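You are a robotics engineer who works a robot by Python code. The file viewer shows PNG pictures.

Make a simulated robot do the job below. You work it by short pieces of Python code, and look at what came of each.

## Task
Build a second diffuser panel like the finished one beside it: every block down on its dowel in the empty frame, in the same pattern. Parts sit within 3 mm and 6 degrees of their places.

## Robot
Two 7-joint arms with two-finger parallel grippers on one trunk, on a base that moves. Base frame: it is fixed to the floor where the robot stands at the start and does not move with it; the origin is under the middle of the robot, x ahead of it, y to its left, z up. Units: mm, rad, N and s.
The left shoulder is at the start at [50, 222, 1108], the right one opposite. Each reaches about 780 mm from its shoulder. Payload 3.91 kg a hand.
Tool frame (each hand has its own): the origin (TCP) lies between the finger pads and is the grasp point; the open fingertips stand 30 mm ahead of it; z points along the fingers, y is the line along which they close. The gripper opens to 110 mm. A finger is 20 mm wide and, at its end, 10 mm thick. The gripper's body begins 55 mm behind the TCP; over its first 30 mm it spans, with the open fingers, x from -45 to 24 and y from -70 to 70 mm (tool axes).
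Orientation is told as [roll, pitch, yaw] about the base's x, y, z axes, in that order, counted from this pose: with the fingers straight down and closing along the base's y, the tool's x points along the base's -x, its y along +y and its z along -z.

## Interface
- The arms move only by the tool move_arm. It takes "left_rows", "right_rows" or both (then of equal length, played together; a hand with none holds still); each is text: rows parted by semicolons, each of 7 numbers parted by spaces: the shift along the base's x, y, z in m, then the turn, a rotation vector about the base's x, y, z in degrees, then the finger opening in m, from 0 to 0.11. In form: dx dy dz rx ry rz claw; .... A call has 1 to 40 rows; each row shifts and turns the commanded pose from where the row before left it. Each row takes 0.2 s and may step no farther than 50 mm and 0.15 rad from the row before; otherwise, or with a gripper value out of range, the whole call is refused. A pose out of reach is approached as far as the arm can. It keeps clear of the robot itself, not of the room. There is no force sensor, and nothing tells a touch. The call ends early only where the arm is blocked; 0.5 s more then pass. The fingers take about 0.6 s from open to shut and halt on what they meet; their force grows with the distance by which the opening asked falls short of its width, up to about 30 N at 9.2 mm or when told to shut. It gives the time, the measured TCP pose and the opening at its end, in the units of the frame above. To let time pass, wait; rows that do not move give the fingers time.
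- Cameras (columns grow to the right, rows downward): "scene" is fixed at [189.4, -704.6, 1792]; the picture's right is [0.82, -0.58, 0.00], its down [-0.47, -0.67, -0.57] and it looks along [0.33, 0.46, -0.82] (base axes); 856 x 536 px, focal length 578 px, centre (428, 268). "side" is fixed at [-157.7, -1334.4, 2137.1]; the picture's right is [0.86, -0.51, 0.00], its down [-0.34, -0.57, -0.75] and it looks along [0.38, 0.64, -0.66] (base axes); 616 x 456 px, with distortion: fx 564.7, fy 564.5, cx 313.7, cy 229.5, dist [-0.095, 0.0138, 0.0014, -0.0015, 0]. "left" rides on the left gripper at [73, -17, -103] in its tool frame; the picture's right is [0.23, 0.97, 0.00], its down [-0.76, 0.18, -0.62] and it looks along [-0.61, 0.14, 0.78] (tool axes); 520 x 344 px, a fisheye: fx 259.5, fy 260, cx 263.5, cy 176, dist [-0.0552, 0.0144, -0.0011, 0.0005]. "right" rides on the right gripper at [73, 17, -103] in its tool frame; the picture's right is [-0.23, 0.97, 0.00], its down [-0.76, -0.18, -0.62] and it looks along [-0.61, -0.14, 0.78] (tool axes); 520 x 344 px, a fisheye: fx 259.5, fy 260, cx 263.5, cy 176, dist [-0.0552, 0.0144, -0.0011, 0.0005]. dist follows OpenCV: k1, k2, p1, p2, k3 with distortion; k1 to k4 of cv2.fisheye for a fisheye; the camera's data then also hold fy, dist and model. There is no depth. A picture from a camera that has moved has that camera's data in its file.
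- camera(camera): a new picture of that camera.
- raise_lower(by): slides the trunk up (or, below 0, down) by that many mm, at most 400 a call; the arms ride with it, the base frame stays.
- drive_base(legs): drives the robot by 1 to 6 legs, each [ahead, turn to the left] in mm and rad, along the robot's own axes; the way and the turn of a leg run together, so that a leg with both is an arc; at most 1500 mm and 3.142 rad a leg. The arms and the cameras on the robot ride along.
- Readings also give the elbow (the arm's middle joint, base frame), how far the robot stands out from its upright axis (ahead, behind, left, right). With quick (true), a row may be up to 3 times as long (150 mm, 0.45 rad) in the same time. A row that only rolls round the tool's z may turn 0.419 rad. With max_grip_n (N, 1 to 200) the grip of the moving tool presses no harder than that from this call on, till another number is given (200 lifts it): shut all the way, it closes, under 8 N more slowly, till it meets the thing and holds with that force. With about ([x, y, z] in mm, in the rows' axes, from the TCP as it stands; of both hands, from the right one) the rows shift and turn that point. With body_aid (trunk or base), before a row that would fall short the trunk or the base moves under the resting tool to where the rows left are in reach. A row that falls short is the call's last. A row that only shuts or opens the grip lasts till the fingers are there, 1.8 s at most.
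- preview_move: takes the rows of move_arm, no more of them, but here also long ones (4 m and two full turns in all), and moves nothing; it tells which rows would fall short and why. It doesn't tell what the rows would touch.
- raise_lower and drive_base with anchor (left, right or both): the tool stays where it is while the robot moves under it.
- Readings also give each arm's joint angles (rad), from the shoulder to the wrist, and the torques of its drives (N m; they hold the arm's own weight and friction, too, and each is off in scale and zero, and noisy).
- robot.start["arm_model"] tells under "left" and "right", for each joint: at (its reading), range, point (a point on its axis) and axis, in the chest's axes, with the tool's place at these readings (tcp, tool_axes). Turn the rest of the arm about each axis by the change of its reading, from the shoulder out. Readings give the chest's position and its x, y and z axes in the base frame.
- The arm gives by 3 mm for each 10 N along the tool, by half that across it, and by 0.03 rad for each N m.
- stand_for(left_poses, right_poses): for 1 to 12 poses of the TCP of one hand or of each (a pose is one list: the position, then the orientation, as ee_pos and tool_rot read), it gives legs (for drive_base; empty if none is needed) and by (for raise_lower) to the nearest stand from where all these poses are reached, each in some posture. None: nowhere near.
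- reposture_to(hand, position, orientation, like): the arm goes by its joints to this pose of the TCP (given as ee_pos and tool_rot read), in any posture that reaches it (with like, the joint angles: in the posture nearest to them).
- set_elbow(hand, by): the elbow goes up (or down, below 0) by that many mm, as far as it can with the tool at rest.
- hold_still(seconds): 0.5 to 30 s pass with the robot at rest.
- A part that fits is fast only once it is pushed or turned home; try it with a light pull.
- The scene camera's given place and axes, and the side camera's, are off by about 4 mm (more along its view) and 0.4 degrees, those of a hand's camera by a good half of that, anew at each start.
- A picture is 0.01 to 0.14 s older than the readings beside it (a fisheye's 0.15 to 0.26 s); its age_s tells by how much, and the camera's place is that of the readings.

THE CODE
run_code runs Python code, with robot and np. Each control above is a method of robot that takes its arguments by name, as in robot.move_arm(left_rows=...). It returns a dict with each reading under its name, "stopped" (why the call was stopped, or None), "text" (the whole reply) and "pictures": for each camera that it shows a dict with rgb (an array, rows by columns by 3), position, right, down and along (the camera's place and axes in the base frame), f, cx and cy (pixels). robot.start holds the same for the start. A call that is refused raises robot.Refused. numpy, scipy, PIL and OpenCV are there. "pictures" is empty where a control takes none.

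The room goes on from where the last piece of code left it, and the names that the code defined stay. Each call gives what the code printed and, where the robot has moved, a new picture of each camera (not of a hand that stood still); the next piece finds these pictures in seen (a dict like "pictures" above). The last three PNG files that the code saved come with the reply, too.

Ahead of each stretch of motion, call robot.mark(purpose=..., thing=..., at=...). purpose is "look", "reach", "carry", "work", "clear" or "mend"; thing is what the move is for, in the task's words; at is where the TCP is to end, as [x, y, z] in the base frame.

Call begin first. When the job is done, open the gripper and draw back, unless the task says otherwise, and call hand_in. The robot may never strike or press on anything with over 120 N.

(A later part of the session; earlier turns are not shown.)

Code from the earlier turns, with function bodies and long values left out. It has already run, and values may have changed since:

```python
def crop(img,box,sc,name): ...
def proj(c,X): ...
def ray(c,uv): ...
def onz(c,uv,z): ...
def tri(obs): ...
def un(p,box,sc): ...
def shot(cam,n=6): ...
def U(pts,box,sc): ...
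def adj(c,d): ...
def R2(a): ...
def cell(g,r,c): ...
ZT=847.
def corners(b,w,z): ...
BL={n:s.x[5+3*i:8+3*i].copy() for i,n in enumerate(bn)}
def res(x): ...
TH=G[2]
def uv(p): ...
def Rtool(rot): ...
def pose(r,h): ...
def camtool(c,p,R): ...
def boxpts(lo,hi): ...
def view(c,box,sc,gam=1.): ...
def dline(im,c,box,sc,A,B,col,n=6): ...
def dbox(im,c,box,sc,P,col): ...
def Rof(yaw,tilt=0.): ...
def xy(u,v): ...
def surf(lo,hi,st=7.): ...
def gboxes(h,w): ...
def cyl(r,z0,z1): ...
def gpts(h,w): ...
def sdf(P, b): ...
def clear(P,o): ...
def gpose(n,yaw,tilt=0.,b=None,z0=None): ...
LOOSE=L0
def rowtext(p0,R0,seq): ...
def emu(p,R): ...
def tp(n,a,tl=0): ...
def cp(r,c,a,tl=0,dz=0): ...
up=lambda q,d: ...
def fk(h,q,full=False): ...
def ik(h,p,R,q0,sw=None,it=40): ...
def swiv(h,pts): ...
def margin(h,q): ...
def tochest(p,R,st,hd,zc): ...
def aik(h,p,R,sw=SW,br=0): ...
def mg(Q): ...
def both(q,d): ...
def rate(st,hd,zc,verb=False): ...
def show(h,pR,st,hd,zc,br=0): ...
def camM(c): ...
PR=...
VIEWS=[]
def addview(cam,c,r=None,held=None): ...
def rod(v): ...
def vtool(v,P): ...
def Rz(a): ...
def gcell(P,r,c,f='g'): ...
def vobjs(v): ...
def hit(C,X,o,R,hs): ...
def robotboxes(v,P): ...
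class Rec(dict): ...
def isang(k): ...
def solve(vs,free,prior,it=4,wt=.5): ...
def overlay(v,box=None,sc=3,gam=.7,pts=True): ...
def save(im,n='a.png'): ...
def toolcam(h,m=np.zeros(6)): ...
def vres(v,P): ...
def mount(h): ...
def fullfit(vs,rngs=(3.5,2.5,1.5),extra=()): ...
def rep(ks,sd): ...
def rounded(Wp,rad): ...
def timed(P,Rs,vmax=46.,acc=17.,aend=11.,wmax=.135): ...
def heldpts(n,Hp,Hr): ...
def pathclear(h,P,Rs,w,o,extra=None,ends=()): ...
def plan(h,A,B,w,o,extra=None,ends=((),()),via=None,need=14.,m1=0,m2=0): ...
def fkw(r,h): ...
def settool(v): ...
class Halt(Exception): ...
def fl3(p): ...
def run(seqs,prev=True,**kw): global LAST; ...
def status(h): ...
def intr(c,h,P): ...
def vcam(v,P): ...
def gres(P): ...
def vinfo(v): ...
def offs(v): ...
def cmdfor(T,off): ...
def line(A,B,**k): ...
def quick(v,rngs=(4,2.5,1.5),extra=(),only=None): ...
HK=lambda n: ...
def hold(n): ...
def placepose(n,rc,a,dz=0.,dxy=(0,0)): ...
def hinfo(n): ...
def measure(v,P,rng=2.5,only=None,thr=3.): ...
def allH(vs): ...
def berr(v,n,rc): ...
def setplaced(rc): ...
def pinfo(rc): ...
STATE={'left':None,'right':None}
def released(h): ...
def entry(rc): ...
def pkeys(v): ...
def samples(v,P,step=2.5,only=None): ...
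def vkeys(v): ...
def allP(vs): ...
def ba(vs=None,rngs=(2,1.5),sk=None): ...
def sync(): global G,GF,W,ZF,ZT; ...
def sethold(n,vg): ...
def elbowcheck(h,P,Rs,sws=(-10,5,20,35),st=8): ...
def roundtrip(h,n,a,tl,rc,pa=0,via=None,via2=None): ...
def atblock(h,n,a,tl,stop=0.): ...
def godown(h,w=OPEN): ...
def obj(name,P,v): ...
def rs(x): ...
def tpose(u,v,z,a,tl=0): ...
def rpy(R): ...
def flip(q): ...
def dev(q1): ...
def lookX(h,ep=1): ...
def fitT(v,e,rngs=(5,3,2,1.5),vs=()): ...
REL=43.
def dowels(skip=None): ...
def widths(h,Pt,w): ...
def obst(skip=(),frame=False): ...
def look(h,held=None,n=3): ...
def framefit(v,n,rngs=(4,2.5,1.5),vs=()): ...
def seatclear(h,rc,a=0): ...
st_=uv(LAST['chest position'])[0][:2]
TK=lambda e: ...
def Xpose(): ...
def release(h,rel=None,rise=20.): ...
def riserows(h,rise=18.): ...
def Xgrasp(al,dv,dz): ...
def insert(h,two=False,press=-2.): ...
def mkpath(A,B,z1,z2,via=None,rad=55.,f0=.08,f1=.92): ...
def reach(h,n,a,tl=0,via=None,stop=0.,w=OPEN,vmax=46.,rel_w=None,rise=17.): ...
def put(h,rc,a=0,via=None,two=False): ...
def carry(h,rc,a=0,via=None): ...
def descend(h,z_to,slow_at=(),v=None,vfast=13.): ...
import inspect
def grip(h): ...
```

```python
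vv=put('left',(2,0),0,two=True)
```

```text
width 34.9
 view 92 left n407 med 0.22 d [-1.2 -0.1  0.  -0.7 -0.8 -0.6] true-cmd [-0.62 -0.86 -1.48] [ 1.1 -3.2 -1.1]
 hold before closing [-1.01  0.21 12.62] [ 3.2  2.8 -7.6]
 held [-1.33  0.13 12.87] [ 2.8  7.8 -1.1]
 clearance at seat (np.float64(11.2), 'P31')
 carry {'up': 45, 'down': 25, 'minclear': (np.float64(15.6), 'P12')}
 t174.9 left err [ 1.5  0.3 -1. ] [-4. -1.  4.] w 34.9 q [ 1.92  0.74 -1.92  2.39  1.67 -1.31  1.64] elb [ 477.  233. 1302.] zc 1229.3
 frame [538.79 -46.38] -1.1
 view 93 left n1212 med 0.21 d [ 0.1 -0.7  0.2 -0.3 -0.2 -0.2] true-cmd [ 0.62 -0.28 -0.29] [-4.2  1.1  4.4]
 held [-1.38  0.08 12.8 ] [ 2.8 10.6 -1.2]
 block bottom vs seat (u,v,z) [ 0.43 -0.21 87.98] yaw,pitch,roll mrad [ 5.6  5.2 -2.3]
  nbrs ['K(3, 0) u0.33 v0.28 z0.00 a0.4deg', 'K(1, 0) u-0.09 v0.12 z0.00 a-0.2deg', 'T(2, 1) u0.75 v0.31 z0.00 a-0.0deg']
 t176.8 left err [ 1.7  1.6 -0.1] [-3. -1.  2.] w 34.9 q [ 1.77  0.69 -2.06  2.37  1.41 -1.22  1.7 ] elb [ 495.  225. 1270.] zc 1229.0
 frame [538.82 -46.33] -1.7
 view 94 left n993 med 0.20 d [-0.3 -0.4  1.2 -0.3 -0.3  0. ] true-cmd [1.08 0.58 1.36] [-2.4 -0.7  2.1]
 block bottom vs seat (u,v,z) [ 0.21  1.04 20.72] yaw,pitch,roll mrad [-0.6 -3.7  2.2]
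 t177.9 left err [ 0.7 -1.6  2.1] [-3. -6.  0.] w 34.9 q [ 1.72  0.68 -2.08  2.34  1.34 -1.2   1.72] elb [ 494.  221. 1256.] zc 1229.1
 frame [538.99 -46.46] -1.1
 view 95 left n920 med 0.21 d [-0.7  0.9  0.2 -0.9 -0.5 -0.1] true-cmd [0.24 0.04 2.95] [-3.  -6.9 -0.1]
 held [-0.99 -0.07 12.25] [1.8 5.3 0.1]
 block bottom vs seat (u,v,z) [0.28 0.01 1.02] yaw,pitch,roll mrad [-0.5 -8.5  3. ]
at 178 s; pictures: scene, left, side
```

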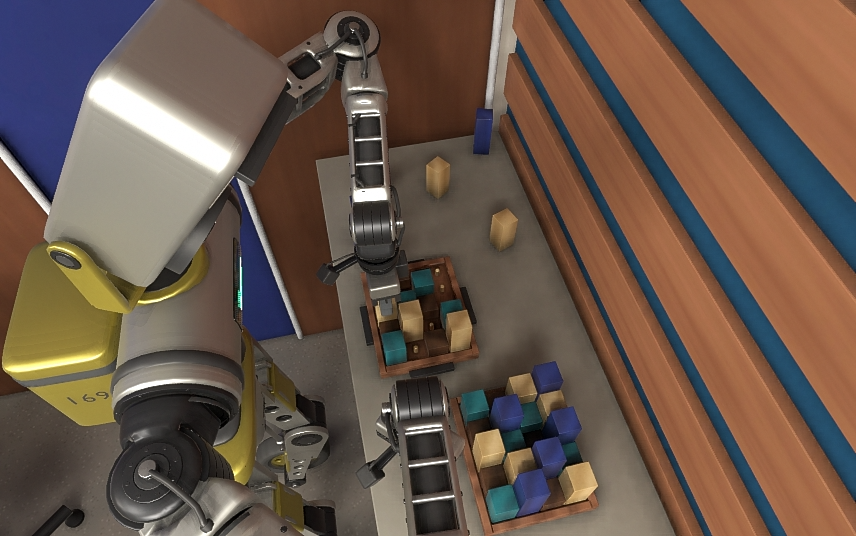

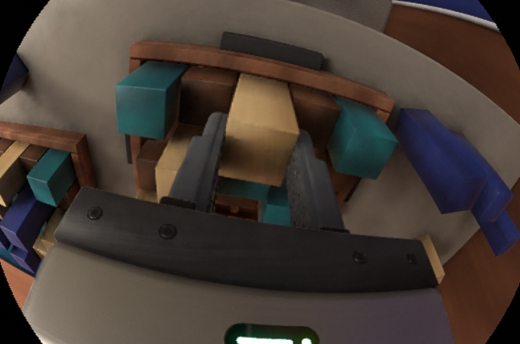

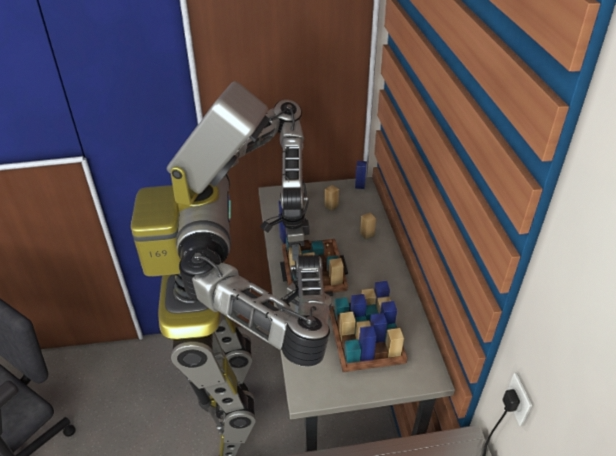

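```python
vv=reach('left','Y5',19)
```

```text
reach Y5 {'up': 30, 'down': 45, 'minclear': (np.float64(5.7), 'Y5')}
 released, width 43.0 t 178.7
 t182.2 left err [ 1.4  0.5 -0.7] [-4. -1.  2.] w 48.0 q [ 1.61  0.64 -2.    1.18  1.76 -1.2   0.86] elb [ 504.  210. 1229.] zc 1228.6
 view 96 left n307 med 0.27 d [-0.3  0.1 -0.5 -0.4 -0.3 -0. ] true-cmd [ 0.62  0.71 -1.4 ] [-3.3 -0.8  2.8]
 grasp err (tool x,y,z) [-0.28  1.12  1.3 ] block upd [ 0.395 -0.198  0.01 ]
at 182 s; pictures: scene, left, side
```

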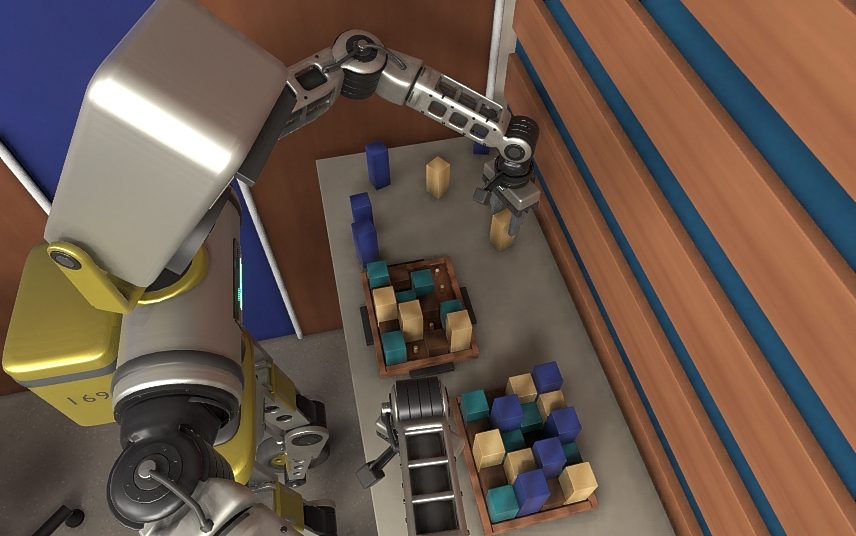

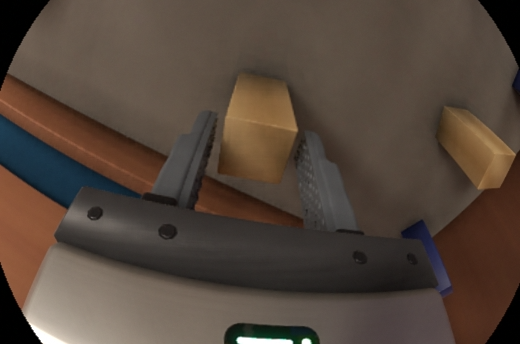

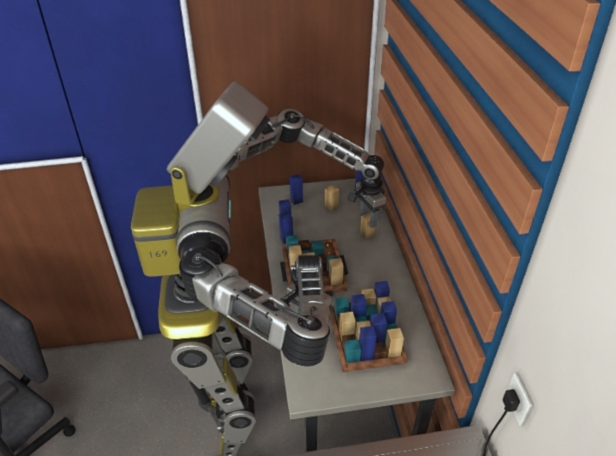

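```python
STATE['left']['dxy']=(.25,0)
vv=put('left',(1,3),0,two=True)
```

```text
 width 35.4
 view 97 left n272 med 0.28 d [-0.5  0.  -0.9 -0.4 -1.5  0.3] true-cmd [ 0.52  0.41 -1.82] [-2.7 -2.6  2.2]
 hold before closing [ 0.06  0.07 12.28] [ 0.3  0.6 -9. ]
 held [-0.27  0.05 12.61] [ 1.7  4.4 -1.4]
 clearance at seat (np.float64(11.6), 'P12')
 carry {'up': 15, 'down': 25, 'minclear': (np.float64(15.4), 'table')}
 t185.2 left err [ 0.8  2.  -1.6] [-3. -2. -0.] w 35.4 q [ 1.86  0.78 -2.    1.99  1.67 -1.29  1.19] elb [ 475.  245. 1288.] zc 1227.7
 frame [539.21 -46.23] -1.5
 view 98 left n1134 med 0.17 d [-0.5 -0.6  1.7  0.2  0.1 -1.8] true-cmd [-0.    0.98  0.49] [-1.3 -1.5 -1.8]
 held [-0.24 -0.03 12.65] [ 2.6  7.4 -1.2]
 block bottom vs seat (u,v,z) [-0.94  0.88 63.57] yaw,pitch,roll mrad [-1.7  4.1  0.5]
  nbrs ['T(1, 2) u0.29 v0.40 z0.00 a-0.2deg']
 t186.9 left err [ 0.8 -0.1 -1. ] [-6. -3.  0.] w 35.4 q [ 1.77  0.75 -2.04  1.97  1.57 -1.21  1.22] elb [ 481.  234. 1264.] zc 1227.7
 frame [539.25 -46.13] -1.7
 view 99 left n1098 med 0.18 d [-0.3  0.   0.2  0.2 -0.6 -0.3] true-cmd [-0.15 -0.55 -0.54] [-4.6 -3.7 -0.9]
 block bottom vs seat (u,v,z) [ 0.48 -1.39 18.67] yaw,pitch,roll mrad [-0.2 -7.  -3.9]
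 t188.0 left err [1.1 0.7 0.9] [-7.  1. -1.] w 35.4 q [ 1.74  0.73 -2.07  1.94  1.55 -1.17  1.21] elb [ 484.  234. 1259.] zc 1228.8
 frame [539.25 -46.13] -1.5
 view 100 left n1069 med 0.18 d [-0.4  0.3 -0.7  0.5 -0.1 -0.6] true-cmd [0.66 0.12 1.31] [-5.6  0.1 -0.3]
 held [ 0.8  -0.12 11.92] [ 1.4 -1.1 -1.7]
 block bottom vs seat (u,v,z) [ 0.47  0.64 -0.3 ] yaw,pitch,roll mrad [ 0.3 -1.6  0.5]
at 188 s; pictures: scene, left, side
```

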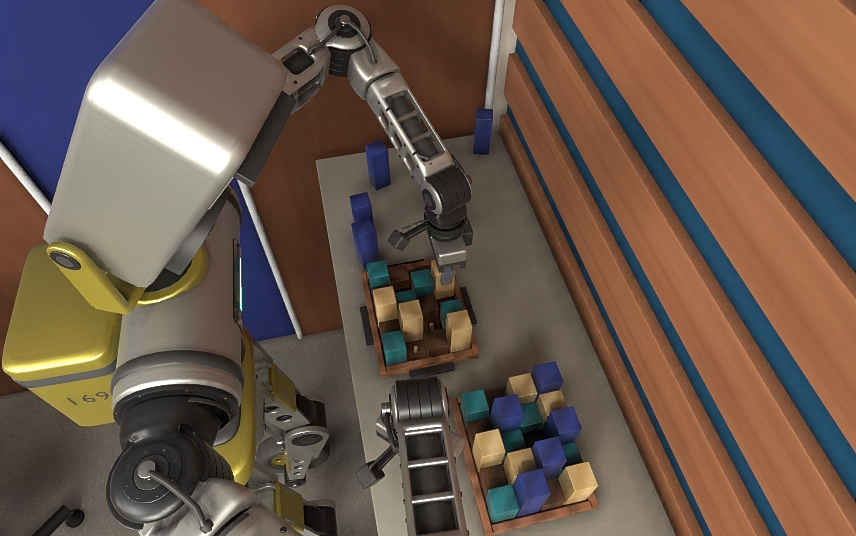

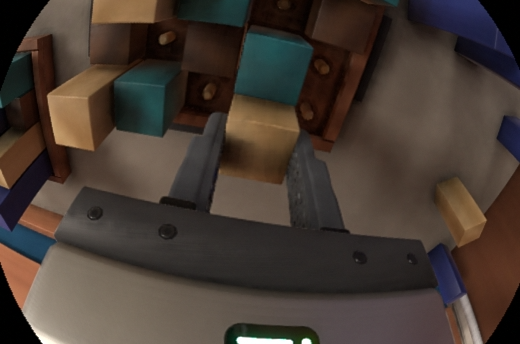

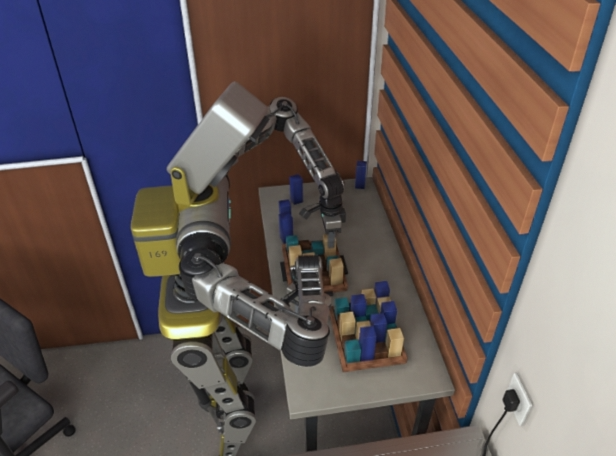

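```python
vv=reach('left','Y2',33)
```

```text
reach Y2 {'up': 30, 'down': 45, 'minclear': (np.float64(5.8), 'Y2')}
 released, width 43.2 t 188.7
 t192.1 left err [ 2.8  1.9 -0.2] [ 1. -5.  2.] w 48.1 q [ 1.7   1.17 -2.09  1.45  1.67 -1.18  0.87] elb [ 390.  316. 1236.] zc 1228.9
 view 101 left n300 med 0.27 d [-1.1 -0.   0.2  0.1 -0.6 -0.1] true-cmd [ 1.09  1.64 -0.08] [ 1.3 -5.8  2.4]
 grasp err (tool x,y,z) [-1.3   1.66 -0.02] block upd [ 0.258 -0.055  0.007]
at 192 s; pictures: scene, left, side
```

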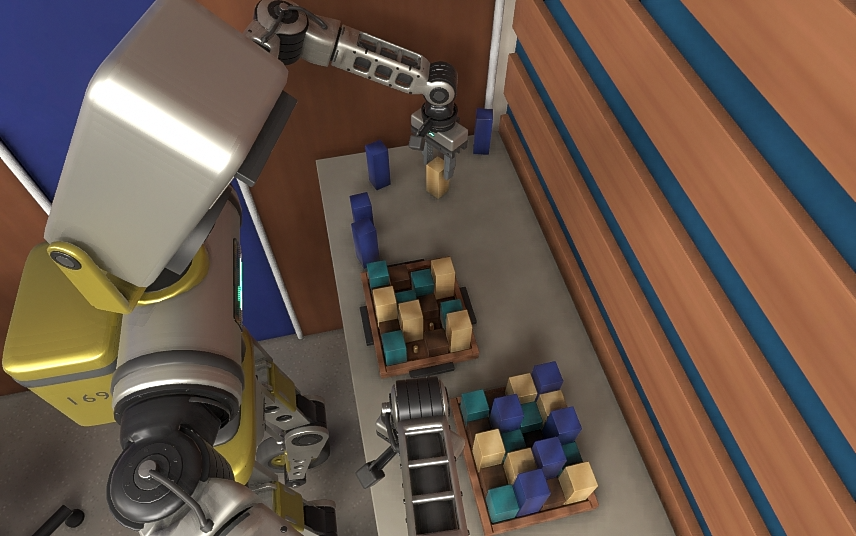

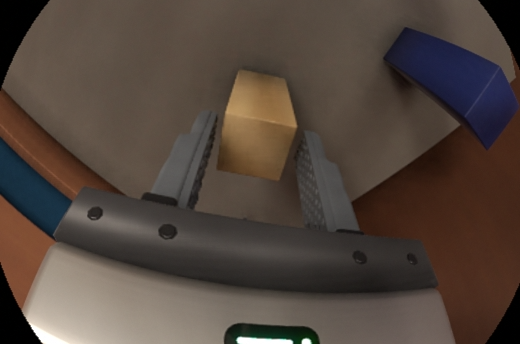

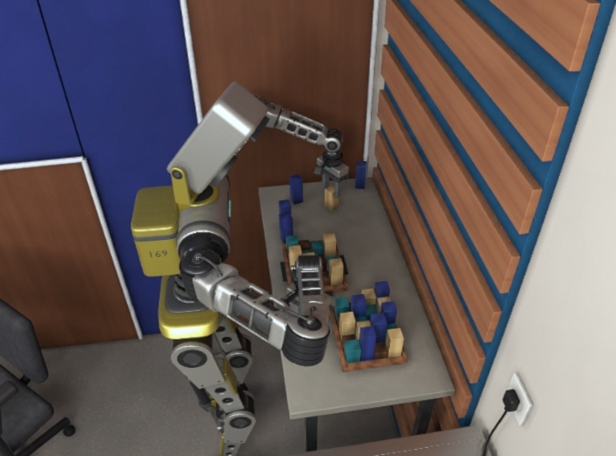

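```python
vv=put('left',(0,2),0,two=True)
```

```text
width 34.9
 view 102 left n268 med 0.30 d [-0.9 -0.4 -0.1  0.7 -0.2 -0.4] true-cmd [ 1.32  1.36 -0.32] [ 2.  -6.3  2.2]
 hold before closing [ 1.29  0.21 13.77] [  4.    5.2 -12.6]
 held [ 1.11  0.06 13.62] [ 4.8 11.4 -0.7]
 clearance at seat (np.float64(5.9), 'P12')
 carry {'up': 15, 'down': 25, 'minclear': (np.float64(14.1), 'table')}
 t195.6 left err [ 0.3 -0.4  0.2] [-6. -0. -1.] w 34.9 q [ 1.97  0.96 -2.    2.17  1.69 -1.36  1.18] elb [ 432.  281. 1291.] zc 1228.7
 frame [539.04 -46.22] -1.0
 view 103 left n1227 med 0.17 d [-0.5  0.3 -0.8  0.5 -0.  -0.6] true-cmd [-0.03 -1.15  0.14] [-5.6 -0.1 -2.4]
 held [ 1.04  0.02 13.75] [ 5.2 14.5 -1.1]
 block bottom vs seat (u,v,z) [ 0.42 -1.13 88.19] yaw,pitch,roll mrad [-2.4  3.9 -3.5]
  nbrs ['K(0, 1) u-0.05 v-0.10 z0.00 a0.5deg', 'T(1, 2) u0.49 v0.51 z0.00 a-0.2deg']
 t197.5 left err [ 1.  -0.1 -1.4] [ 2. -0.  0.] w 34.9 q [ 1.82  0.92 -2.1   2.14  1.5  -1.22  1.22] elb [ 446.  277. 1264.] zc 1227.1
 frame [539.02 -46.24] -0.5
 view 104 left n1201 med 0.17 d [-0.8  1.   2.8 -0.2  0.1 -0.7] true-cmd [0.38 0.13 1.7 ] [ 0.8 -0.1 -2.7]
 block bottom vs seat (u,v,z) [-0.22  1.5  20.62] yaw,pitch,roll mrad [-2.3  0.3  6.7]
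 t198.6 left err [-0.1  0.3  1.6] [-5. -8. -6.] w 34.9 q [ 1.77  0.92 -2.11  2.14  1.44 -1.18  1.24] elb [ 450.  277. 1255.] zc 1227.3
 frame [538.96 -46.2 ] -1.8
 view 105 left n1115 med 0.18 d [-0.3  0.7  0.2 -0.   1.5  0.3] true-cmd [-0.31  0.65  2.34] [-5.7 -6.7 -3.6]
 held [ 1.36 -0.07 13.67] [ 1.3  8.  -1.4]
 block bottom vs seat (u,v,z) [0.32 0.48 0.37] yaw,pitch,roll mrad [ -1.3 -13.   -0.5]
at 199 s; pictures: scene, left, side
```

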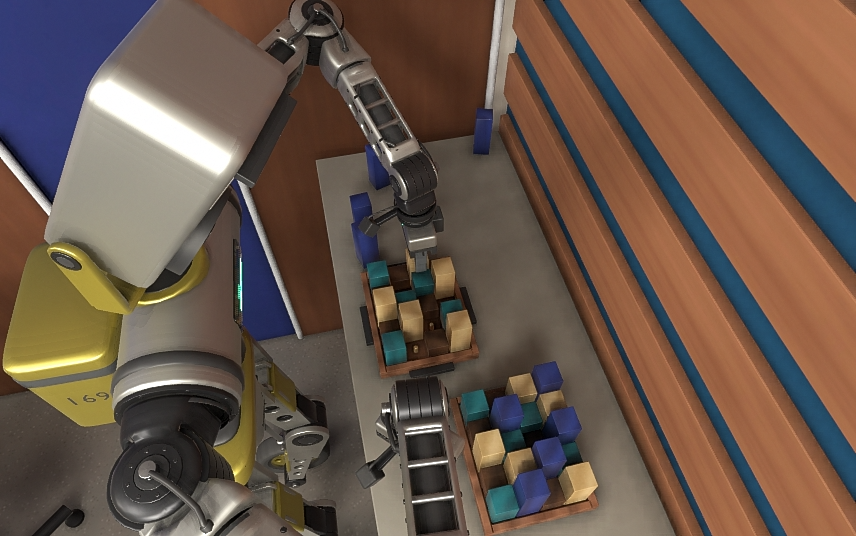

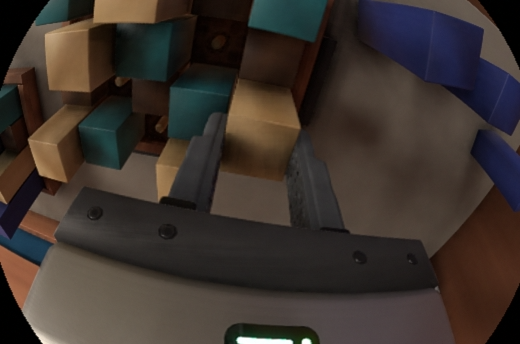

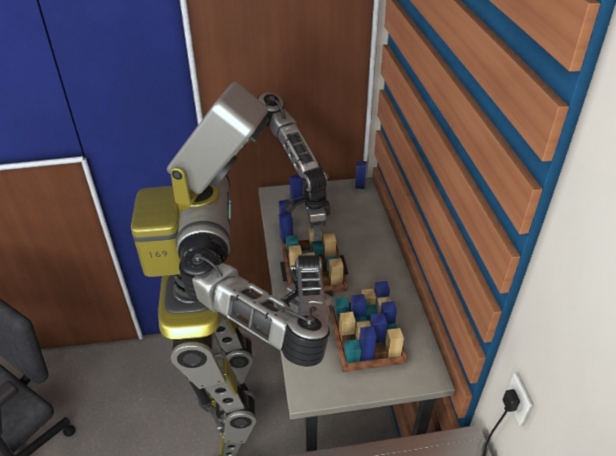

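```python
def gcl(h_,n_,T_,w_=48): return clear(gpts(h_,w_)@T_[1].T+T_[0],{k:b for k,b in obst([n_]).items() if k!='table'})
for n_,aas,tls in [('B1',(17,),(0,-8)),('B2',(4,94,-86),(0,-10,-15)),('B3',(15,105,-75),(0,-10,-15)),('B4',(-17,73),(10,15,20))]:
  for aa in aas:
    for tl_ in tls:
        T_=tp(n_,aa,tl_);c_=gcl('left',n_,T_);print(n_,aa,tl_,show('left',T_,st_,-2,1228),'|',show('left',up(T_,115),st_,-2,1228),round(c_[0],1),c_[1])
for rc_ in [(3,2),(2,3),(1,1),(0,3)]:
  for tl_ in (-12,0,17):
    p_,R_=cp(*rc_,0,tl_,-2.5);o_=obst();c_=clear(gpts('left',REL)@R_.T+p_,o_)
    print(rc_,tl_,show('left',cp(*rc_,0,tl_,0),st_,-2,1228),'|',show('left',cp(*rc_,0,tl_,120),st_,-2,1228),round(c_[0],1),c_[1])
print({k:(uv(np.r_[BL[k][:2],0])[0].round(1),round(np.degrees(BL[k][2]-TH),1)) for k in LOOSE})
```

```text
B1 17 0 m0.48 j6 sw -5 [-35.   5.] q4 1.83 ev 412 | m0.23 j6 sw-10 [-20. -10.] q4 1.85 ev 417 71.9 side
B1 17 -8 m0.50 j3 sw 10 [-25.  10.] q4 1.70 ev 414 | m0.12 j6 sw-10 [-15. -10.] q4 1.73 ev 416 63.4 side
B2 4 0 m0.18 j4 sw-20 [-30.   5.] q4 2.33 ev 412 | m0.15 j4 sw-10 [-20. -10.] q4 2.36 ev 416 10.4 B3
B2 4 -10 m0.31 j4 sw -5 [-20.  10.] q4 2.20 ev 413 | m0.18 j6 sw -5 [-10.  -5.] q4 2.23 ev 412 8.3 B3
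B2 4 -15 m0.38 j4 sw  5 [-20.  15.] q4 2.13 ev 411 | m0.20 j6 sw  0 [-10.   0.] q4 2.17 ev 410 7.4 B3
B2 94 0 m0.18 j4 sw-20 [-30.   5.] q4 2.33 ev 412 | m0.15 j4 sw-10 [-20. -10.] q4 2.36 ev 416 39.2 B3
B2 94 -10 m0.25 j4 sw-25 [-35.   0.] q4 2.27 ev 405 | m0.21 j4 sw-15 [-25. -10.] q4 2.30 ev 416 37.9 B3
B2 94 -15 m0.29 j4 sw-25 [-40.   0.] q4 2.23 ev 403 | m0.25 j4 sw-15 [-30. -10.] q4 2.26 ev 414 37.1 B3
B2 -86 0 m0.18 j4 sw-20 [-30.   5.] q4 2.33 ev 412 | m0.15 j4 sw-10 [-20. -10.] q4 2.36 ev 416 39.2 B3
B2 -86 -10 m0.14 j4 sw-15 [-20.  10.] q4 2.37 ev 412 | m0.11 j4 sw -5 [-10.  -5.] q4 2.41 ev 412 37.0 B3
B2 -86 -15 m0.13 j4 sw-10 [-15.  15.] q4 2.38 ev 408 | m0.09 j4 sw  0 [-5.  0.] q4 2.43 ev 407 35.3 B3
B3 15 0 m0.08 j4 sw-25 [-30.  15.] q4 2.43 ev 407 | m0.05 j4 sw-15 [-20.   5.] q4 2.46 ev 407 11.5 B2
B3 15 -10 m0.22 j4 sw-15 [-25.  15.] q4 2.30 ev 402 | m0.19 j4 sw -5 [-15.  10.] q4 2.33 ev 403 8.5 B2
B3 15 -15 m0.29 j4 sw-10 [-25.  20.] q4 2.22 ev 399 | m0.25 j4 sw  0 [-15.  10.] q4 2.26 ev 400 7.2 B2
B3 105 0 m0.08 j4 sw-25 [-30.  15.] q4 2.43 ev 407 | m0.05 j4 sw-15 [-20.   5.] q4 2.46 ev 407 31.2 B2
B3 105 -10 m0.09 j4 sw-35 [-40.   5.] q4 2.42 ev 411 | m0.05 j4 sw-25 [-30.  -5.] q4 2.46 ev 414 29.1 B2
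B3 105 -15 m0.11 j4 sw-40 [-45.   5.] q4 2.41 ev 412 | m0.06 j4 sw-30 [-30. -10.] q4 2.45 ev 415 27.5 B2
B3 -75 0 m0.08 j4 sw-25 [-30.  15.] q4 2.43 ev 407 | m0.05 j4 sw-15 [-20.   5.] q4 2.46 ev 407 31.2 B2
B3 -75 -10 m0.10 j4 sw-15 [-20.  20.] q4 2.41 ev 390 | m0.06 j4 sw -5 [-5. 15.] q4 2.45 ev 391 29.8 B2
B3 -75 -15 m0.12 j4 sw-10 [-15.  25.] q4 2.39 ev 379 | m0.08 j4 sw  0 [-5. 25.] q4 2.44 ev 382 29.1 B2
B4 -17 10 far | far 9.6 side
B4 -17 15 m0.32 j4 sw-70 [-70.  50.] q4 0.35 ev 316 | m0.42 j4 sw-40 [-70.  40.] q4 0.45 ev 326 3.5 side
B4 -17 20 m0.53 j4 sw-70 [-70.  45.] q4 0.57 ev 342 | m0.61 j4 sw-10 [-70.  35.] q4 0.64 ev 348 -2.4 side
B4 73 10 far | far 0.7 back
B4 73 15 m0.38 j4 sw-70 [-70.  50.] q4 0.41 ev 290 | m0.46 j4 sw -5 [-70.  45.] q4 0.50 ev 299 2.7 back
B4 73 20 m0.58 j4 sw-25 [-70.  45.] q4 0.62 ev 306 | m0.60 j6 sw 15 [-70.  40.] q4 0.68 ev 313 4.8 back
(3, 2) -12 m0.64 j3 sw 15 [-30.  50.] q4 1.85 ev 251 | m0.58 j3 sw 25 [-15.  60.] q4 1.85 ev 251 11.0 P31
(3, 2) 0 m0.49 j4 sw  0 [-30.  55.] q4 2.03 ev 262 | m0.49 j4 sw 15 [-15.  60.] q4 2.02 ev 262 11.8 P43
(3, 2) 17 m0.27 j4 sw-15 [-30.  55.] q4 2.24 ev 268 | m0.27 j4 sw  0 [-15.  65.] q4 2.25 ev 268 14.4 P31
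(2, 3) -12 m0.64 j3 sw 15 [-25.  50.] q4 1.74 ev 268 | m0.52 j3 sw 25 [-15.  50.] q4 1.74 ev 268 2.2 P13
(2, 3) 0 m0.58 j4 sw  5 [-30.  45.] q4 1.93 ev 284 | m0.59 j4 sw 20 [-20.  50.] q4 1.93 ev 283 6.4 P13
(2, 3) 17 m0.34 j4 sw-15 [-40.  45.] q4 2.17 ev 299 | m0.34 j4 sw  0 [-20.  55.] q4 2.17 ev 299 6.4 P13
(1, 1) -12 m0.42 j4 sw  0 [-25.  40.] q4 2.09 ev 321 | m0.42 j4 sw 10 [-15.  45.] q4 2.10 ev 321 10.5 P20
(1, 1) 0 m0.25 j4 sw-15 [-30.  40.] q4 2.27 ev 332 | m0.25 j4 sw -5 [-15.  45.] q4 2.26 ev 332 11.9 P20
(1, 1) 17 m0.03 j4 sw-35 -- q4 2.48 ev 318 | m0.02 j4 sw-20 -- q4 2.49 ev 325 14.0 P20
(0, 3) -12 m0.60 j3 sw 15 [-25.  40.] q4 1.79 ev 317 | m0.49 j6 sw 20 [-10.  40.] q4 1.80 ev 318 2.2 P13
(0, 3) 0 m0.53 j4 sw  5 [-30.  35.] q4 1.99 ev 335 | m0.53 j4 sw 15 [-15.  40.] q4 1.98 ev 335 6.4 P13
(0, 3) 17 m0.28 j4 sw-20 [-45.  35.] q4 2.23 ev 355 | m0.28 j4 sw-10 [-25.  35.] q4 2.24 ev 355 6.4 P13
{'B1': (array([532.4, 310.2,   0. ]), np.float64(107.4)), 'B3': (array([471.6, 108.2,   0. ]), np.float64(105.3)), 'B4': (array([781.6, 361.9,   0. ]), np.float64(73.3)), 'B2': (array([476.3, 174.1,   0. ]), np.float64(94.0)), 'B5': (array([ 481.3, -336.8,    0. ]), np.float64(44.0))}
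at 199 s; pictures: none, as the robot has not moved
```

```python
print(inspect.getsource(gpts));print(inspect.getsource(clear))
o_=obst()
for k in o_:
    if k[0] not in 'PFBYTK': print(k,np.round(uv(np.r_[o_[k][:2],0])[0][:2],1),np.round(o_[k][2:],2))
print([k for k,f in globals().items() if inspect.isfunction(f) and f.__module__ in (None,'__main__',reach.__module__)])
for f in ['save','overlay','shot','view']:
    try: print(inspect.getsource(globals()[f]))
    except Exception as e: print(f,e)
```

```text
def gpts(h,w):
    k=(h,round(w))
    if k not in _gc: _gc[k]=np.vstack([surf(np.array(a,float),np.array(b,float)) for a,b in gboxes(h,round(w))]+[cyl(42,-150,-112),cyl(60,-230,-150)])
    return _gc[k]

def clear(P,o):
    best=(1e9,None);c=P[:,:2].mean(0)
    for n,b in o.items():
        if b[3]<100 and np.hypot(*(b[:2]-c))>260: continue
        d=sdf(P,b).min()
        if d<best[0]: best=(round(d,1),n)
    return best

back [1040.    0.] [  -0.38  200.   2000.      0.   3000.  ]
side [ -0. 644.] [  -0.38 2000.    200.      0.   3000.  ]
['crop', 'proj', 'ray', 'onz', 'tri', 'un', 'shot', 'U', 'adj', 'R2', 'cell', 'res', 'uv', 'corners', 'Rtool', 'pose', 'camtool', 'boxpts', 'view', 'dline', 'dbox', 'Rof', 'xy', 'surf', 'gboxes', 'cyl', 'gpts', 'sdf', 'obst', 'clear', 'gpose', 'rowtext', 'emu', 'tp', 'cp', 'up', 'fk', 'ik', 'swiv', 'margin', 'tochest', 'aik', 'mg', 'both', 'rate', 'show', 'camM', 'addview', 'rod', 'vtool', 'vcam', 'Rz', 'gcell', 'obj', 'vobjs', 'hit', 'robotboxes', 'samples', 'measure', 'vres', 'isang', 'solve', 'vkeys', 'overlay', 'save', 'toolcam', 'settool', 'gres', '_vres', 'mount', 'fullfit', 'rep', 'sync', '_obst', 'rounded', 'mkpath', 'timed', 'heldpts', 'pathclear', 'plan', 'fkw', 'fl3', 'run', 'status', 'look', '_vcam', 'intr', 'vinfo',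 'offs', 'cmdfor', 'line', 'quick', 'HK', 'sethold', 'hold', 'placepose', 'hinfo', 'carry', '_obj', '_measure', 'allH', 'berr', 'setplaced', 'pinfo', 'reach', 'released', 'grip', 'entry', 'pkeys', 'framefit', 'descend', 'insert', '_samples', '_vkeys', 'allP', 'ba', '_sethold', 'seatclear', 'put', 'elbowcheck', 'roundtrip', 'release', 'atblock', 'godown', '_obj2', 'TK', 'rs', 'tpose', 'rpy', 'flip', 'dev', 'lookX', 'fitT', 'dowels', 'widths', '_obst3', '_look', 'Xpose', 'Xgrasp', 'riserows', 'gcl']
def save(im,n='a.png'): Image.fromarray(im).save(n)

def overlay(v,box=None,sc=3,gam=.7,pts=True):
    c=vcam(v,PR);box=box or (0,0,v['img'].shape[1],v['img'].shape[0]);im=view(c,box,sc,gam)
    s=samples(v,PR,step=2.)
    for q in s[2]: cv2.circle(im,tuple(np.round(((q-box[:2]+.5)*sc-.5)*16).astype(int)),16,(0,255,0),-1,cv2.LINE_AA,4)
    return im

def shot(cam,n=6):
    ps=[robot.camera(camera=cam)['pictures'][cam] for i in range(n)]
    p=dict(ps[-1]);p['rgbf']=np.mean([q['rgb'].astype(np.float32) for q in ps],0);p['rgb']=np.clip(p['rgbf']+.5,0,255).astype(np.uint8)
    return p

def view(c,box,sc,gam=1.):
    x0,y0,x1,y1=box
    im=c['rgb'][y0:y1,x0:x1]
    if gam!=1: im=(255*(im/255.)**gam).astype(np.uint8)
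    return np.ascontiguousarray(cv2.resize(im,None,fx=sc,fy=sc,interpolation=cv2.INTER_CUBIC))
at 199 s; pictures: none, as the robot has not moved
```

```python
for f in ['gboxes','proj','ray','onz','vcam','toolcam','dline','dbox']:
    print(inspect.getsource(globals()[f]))
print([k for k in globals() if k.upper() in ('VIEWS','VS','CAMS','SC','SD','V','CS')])
sc_=shot('scene',6);sd_=shot('side',6)
save(view(sc_,(430,0,580,200),5,.8),'a.png');save(view(sd_,(330,60,420,220),6,.8),'b.png')
```

```text
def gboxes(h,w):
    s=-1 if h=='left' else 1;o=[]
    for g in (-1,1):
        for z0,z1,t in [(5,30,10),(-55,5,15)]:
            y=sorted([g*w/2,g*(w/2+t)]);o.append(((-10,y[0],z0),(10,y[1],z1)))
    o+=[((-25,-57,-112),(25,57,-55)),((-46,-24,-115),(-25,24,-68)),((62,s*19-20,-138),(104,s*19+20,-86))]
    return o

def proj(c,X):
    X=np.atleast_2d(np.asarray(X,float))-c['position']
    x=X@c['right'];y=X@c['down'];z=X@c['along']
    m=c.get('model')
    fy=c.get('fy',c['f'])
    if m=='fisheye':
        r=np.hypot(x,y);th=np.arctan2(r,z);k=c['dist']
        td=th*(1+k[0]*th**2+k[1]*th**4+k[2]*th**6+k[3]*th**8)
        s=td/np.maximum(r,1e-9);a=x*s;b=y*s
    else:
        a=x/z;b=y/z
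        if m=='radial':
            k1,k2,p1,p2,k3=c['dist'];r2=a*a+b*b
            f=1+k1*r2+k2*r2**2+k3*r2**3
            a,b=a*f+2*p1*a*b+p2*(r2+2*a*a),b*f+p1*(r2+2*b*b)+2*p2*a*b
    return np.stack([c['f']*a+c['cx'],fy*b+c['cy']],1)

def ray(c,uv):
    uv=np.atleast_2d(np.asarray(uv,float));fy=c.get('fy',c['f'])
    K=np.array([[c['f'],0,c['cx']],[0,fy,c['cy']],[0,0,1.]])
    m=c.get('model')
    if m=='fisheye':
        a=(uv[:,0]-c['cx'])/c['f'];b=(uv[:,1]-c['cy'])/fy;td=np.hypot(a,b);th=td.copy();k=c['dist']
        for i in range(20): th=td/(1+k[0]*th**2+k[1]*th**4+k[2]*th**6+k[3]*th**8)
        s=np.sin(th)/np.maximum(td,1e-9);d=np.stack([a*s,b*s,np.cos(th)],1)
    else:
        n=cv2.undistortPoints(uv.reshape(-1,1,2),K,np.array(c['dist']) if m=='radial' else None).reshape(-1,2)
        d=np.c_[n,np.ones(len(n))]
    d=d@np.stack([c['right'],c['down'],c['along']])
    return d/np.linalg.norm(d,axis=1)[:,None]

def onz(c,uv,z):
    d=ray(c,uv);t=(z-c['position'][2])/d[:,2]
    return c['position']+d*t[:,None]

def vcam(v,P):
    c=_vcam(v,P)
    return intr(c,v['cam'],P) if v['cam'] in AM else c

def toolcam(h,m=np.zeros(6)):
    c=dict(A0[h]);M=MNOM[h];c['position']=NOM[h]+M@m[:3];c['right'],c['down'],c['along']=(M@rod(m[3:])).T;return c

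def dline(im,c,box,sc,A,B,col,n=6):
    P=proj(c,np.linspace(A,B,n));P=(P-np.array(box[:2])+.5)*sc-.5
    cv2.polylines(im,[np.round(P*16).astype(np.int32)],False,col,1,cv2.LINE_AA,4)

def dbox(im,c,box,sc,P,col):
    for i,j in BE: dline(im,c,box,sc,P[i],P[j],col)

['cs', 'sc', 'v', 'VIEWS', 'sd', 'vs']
at 199 s; pictures: a.png, b.png
```

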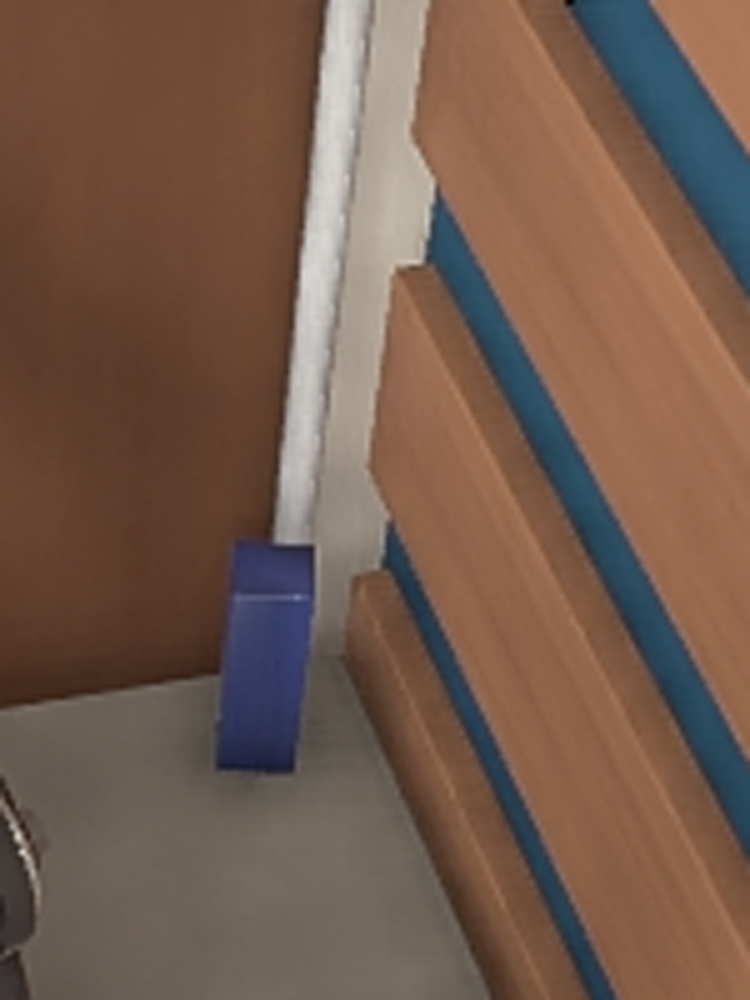

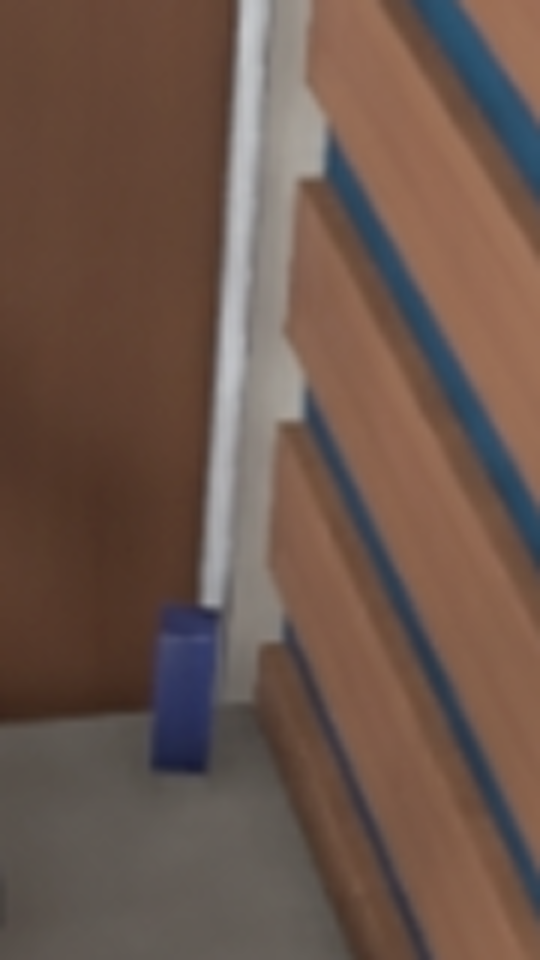

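```python
print(type(VIEWS),len(VIEWS),[ (i,w_['cam']) for i,w_ in enumerate(VIEWS) if w_['cam'] in('scene','side')])
ims=[]
for i in (81,98,100,92):
    w_=VIEWS[i];c_=vcam(w_,PR);ims.append(view(c_,(380,160,520,344),4,.6))
save(np.hstack(ims[:2]),'a.png');save(np.hstack(ims[2:]),'b.png')
```

```text
<class 'list'> 106 [(0, 'scene'), (1, 'side'), (27, 'scene'), (28, 'side'), (37, 'scene'), (48, 'scene')]
at 199 s; pictures: a.png, b.png
```

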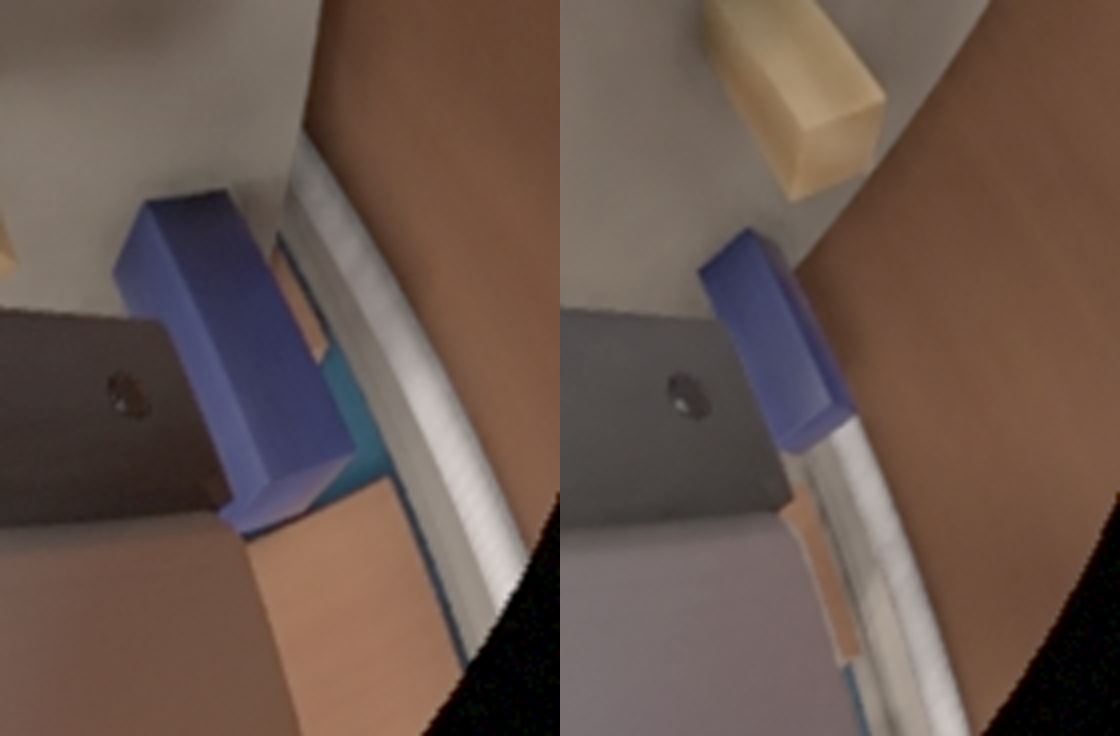

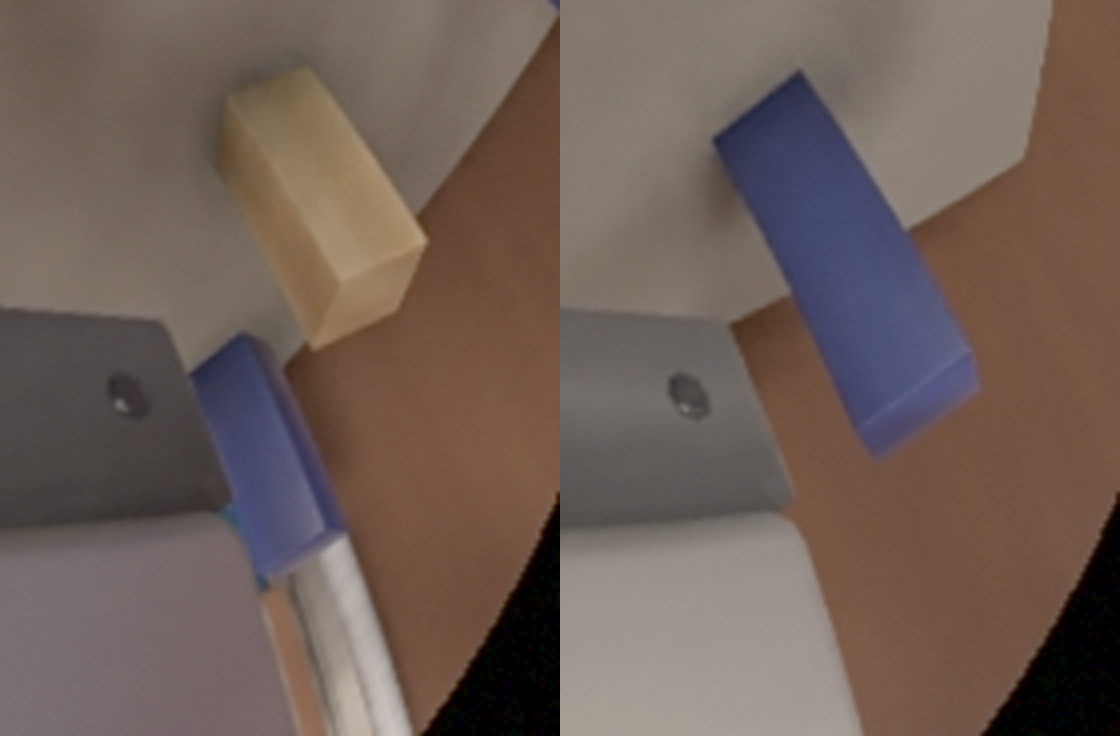

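```python
def gl(c_,px):
    d=ray(c_,np.array(px)-.5);o=uv(c_['position'])[0];d=np.c_[d[:,:2]@R2(TH),d[:,2]];a_=np.arctan2(d[:,1],d[:,0]);return o,a_,d
print(uv([100,0,0]),np.array([100,0])@R2(TH))
cS=vcam(VIEWS[48],PR);c81=vcam(VIEWS[81],PR);c98=vcam(VIEWS[98],PR);cD=vcam(VIEWS[28],PR)
L_={'S l':gl(cS,[(485,108),(495,0)]),'S r':gl(cS,[(493,108),(504.4,0)]),'81 l':gl(c81,[(456.2,192.5),(485,242.5),(512.5,300)]),'81 r':gl(c81,[(452.5,205),(477.5,255),(502.5,315)]),
 '98 l':gl(c98,[(455,265),(482.5,343.7)]),'98 r':gl(c98,[(445,272.5),(471,343.7)]),'S slat':gl(cS,[(509,54),(504,93)]),'81 slat':gl(c81,[(477.5,279.5),(496,326)]),'D slat':gl(cD,[(330+278/6,60+425/6),(330+268/6,60+568/6)])}
for k,(o,a_,d) in L_.items(): print(k,o.round(),np.degrees(a_).round(2))
def isect(a,b):
    (o1,a1,_),(o2,a2,_)=L_[a],L_[b];d1=np.array([np.cos(a1.mean()),np.sin(a1.mean())]);d2=np.array([np.cos(a2.mean()),np.sin(a2.mean())])
    t=np.linalg.solve(np.c_[d1,-d2],(o2-o1)[:2]);return (o1[:2]+t[0]*d1).round(1)
for a_,b_ in [('S l','81 l'),('S r','81 r'),('98 l','81 l'),('98 r','81 r'),('S slat','81 slat'),('D slat','81 slat')]: print(a_,b_,isect(a_,b_))
for k in ('S slat','81 slat'):
    o,a_,d=L_[k];P_=isect('S slat','81 slat');print(k,o[2]+np.linalg.norm(P_-o[:2])*d[:,2]/np.hypot(d[:,0],d[:,1]))
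print('table corner',uv(onz(cS,[(430+345/5-.5,655/5-.5)],ZT)),uv(onz(c81,[(380+278/4-.5,160+232/4-.5),(380+322/4-.5,160)],ZT)))
```

```text
[[92.978 36.811  0.   ]] [92.978 36.811]
S l [ 436. -586. 1793.] [69.98 70.06]
S r [ 436. -586. 1793.] [69.  69.1]
81 l [ 498.  250. 1037.] [32.6  32.35 32.5 ]
81 r [ 498.  250. 1037.] [30.02 29.51 29.47]
98 l [ 522.  -20. 1117.] [58.43 58.36]
98 r [ 522.  -20. 1117.] [55.66 56.1 ]
S slat [ 436. -586. 1793.] [67.92 67.91]
81 slat [ 498.  250. 1037.] [27.25 27.48]
D slat [  345. -1300.  2138.] [73.78 73.75]
S l 81 l [812.4 450.4]
S r 81 r [827.6 438. ]
98 l 81 l [811.5 449.8]
98 r 81 r [836.1 442.8]
S slat 81 slat [848.6 431.7]
D slat 81 slat [848.6 431.7]
S slat [1042.593  941.034]
81 slat [ 942.038 1021.43 ]
table corner [[840.627 412.102 846.564]] [[808.718 413.238 846.564]
 [701.338 413.267 846.564]]
at 199 s; pictures: none, as the robot has not moved
```

```python
print(roundtrip('left','B3',15,-10,(3,2)))
```

```text
21
every row is in reach
at 199 s; pictures: scene, side
```

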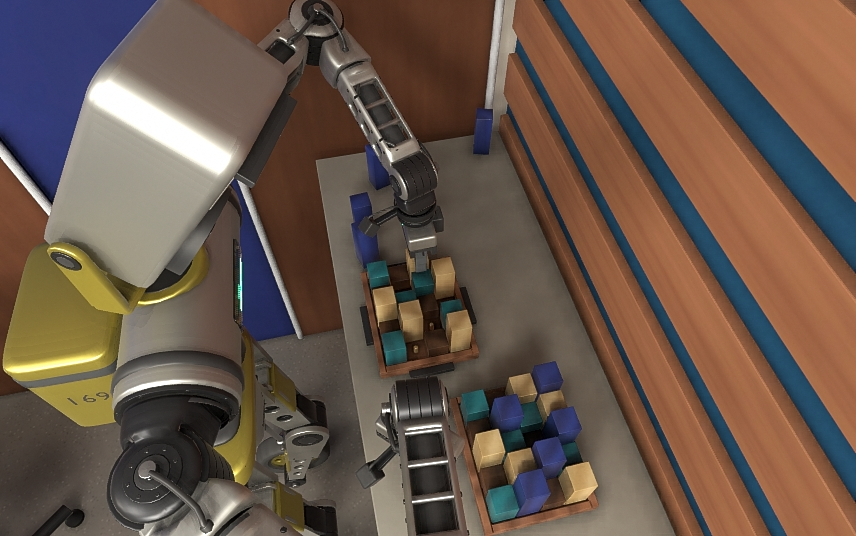

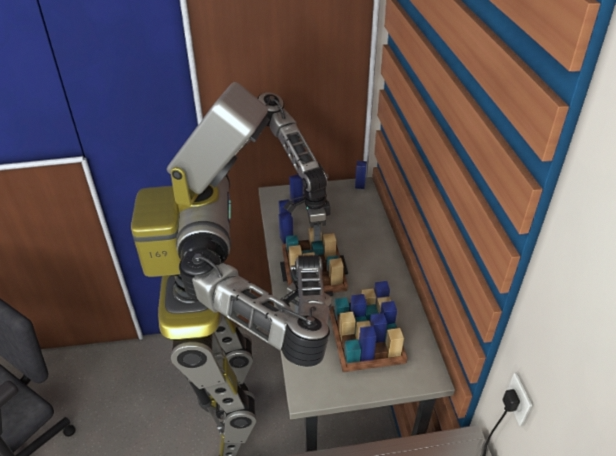

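```python
for n_,aa,tl_ in [('B3',15,-10),('B2',4,-10),('B1',17,0)]:
    T_=tp(n_,aa,tl_);P_=np.array([T_[0]+[0,0,z_] for z_ in (0,50,110)]);print(n_);elbowcheck('left',P_,np.array([T_[1]]*3),sws=(-20,-10,0,10,20,35),st=3)
```

```text
B3
[475. 109. 963.] ev [387. 395. 394. 401. 399. 378.] m [ 0.16  0.21  0.21  0.21  0.01 -0.32] [6 4 4 4 3 3]
[ 475.  109. 1013.] ev [393. 400. 397. 402. 398. 374.] m [ 0.09  0.18  0.18  0.18 -0.15 -0.4 ] [6 4 4 4 3 3]
[ 475.  109. 1073.] ev [398. 402. 397. 399. 393. 365.] m [ 0.02  0.18  0.18  0.07 -0.23 -0.44] [6 6 4 3 3 3]
[ 475.  109. 1073.] ev [398. 402. 397. 399. 393. 365.] m [ 0.02  0.18  0.18  0.07 -0.23 -0.44] [6 6 4 3 3 3]
B2
[480. 174. 963.] ev [393. 402. 403. 412. 412. 396.] m [ 0.11  0.26  0.31  0.24 -0.41 -0.56] [6 6 4 3 3 3]
[ 480.  174. 1013.] ev [402. 408. 405. 411. 408. 388.] m [ 0.03  0.19  0.28 -0.5  -0.55 -0.47] [6 6 4 3 3 3]
[ 480.  174. 1073.] ev [409. 411. 405. 407. 401. 375.] m [-0.05  0.11 -0.31 -0.56 -0.52 -0.44] [6 6 3 3 3 3]
[ 480.  174. 1073.] ev [409. 411. 405. 407. 401. 375.] m [-0.05  0.11 -0.31 -0.56 -0.52 -0.44] [6 6 3 3 3 3]
B1
[532. 310. 966.] ev [399. 405. 405. 415. 418. 410.] m [ 0.27  0.41  0.42 -0.64 -0.42 -0.2 ] [6 6 1 1 1 3]
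[ 532.  310. 1016.] ev [408. 411. 407. 414. 414. 401.] m [ 0.19  0.33 -0.11 -0.94 -0.45 -0.16] [6 6 1 1 1 1]
[ 532.  310. 1076.] ev [415. 414. 407. 409. 405. 387.] m [ 0.1   0.24 -0.93 -0.69 -0.46 -0.26] [6 6 1 1 1 1]
[ 532.  310. 1076.] ev [415. 414. 407. 409. 405. 387.] m [ 0.1   0.24 -0.93 -0.69 -0.46 -0.26] [6 6 1 1 1 1]
at 199 s; pictures: none, as the robot has not moved
```

```python
vv=reach('left','B3',15,-10)
```

```text
reach B3 {'up': 30, 'down': 45, 'minclear': (np.float64(5.7), 'B3')}
 released, width 43.1 t 199.3
 t201.9 left err [0.7 1.1 0. ] [-2. -2.  1.] w 47.9 q [ 1.84  1.34 -2.18  2.3   1.55 -1.33  1.22] elb [ 343.  338. 1240.] zc 1226.9
 view 106 left n814 med 0.20 d [-0.5 -0.1  2.2  1.8 -0.9  1.6] true-cmd [-0.19  0.23  2.89] [ 0.6 -4.1  2.7]
 grasp err (tool x,y,z) [ 0.08  0.07 -2.99] block upd [-0.022  0.309  0.013]
at 202 s; pictures: scene, left, side
```

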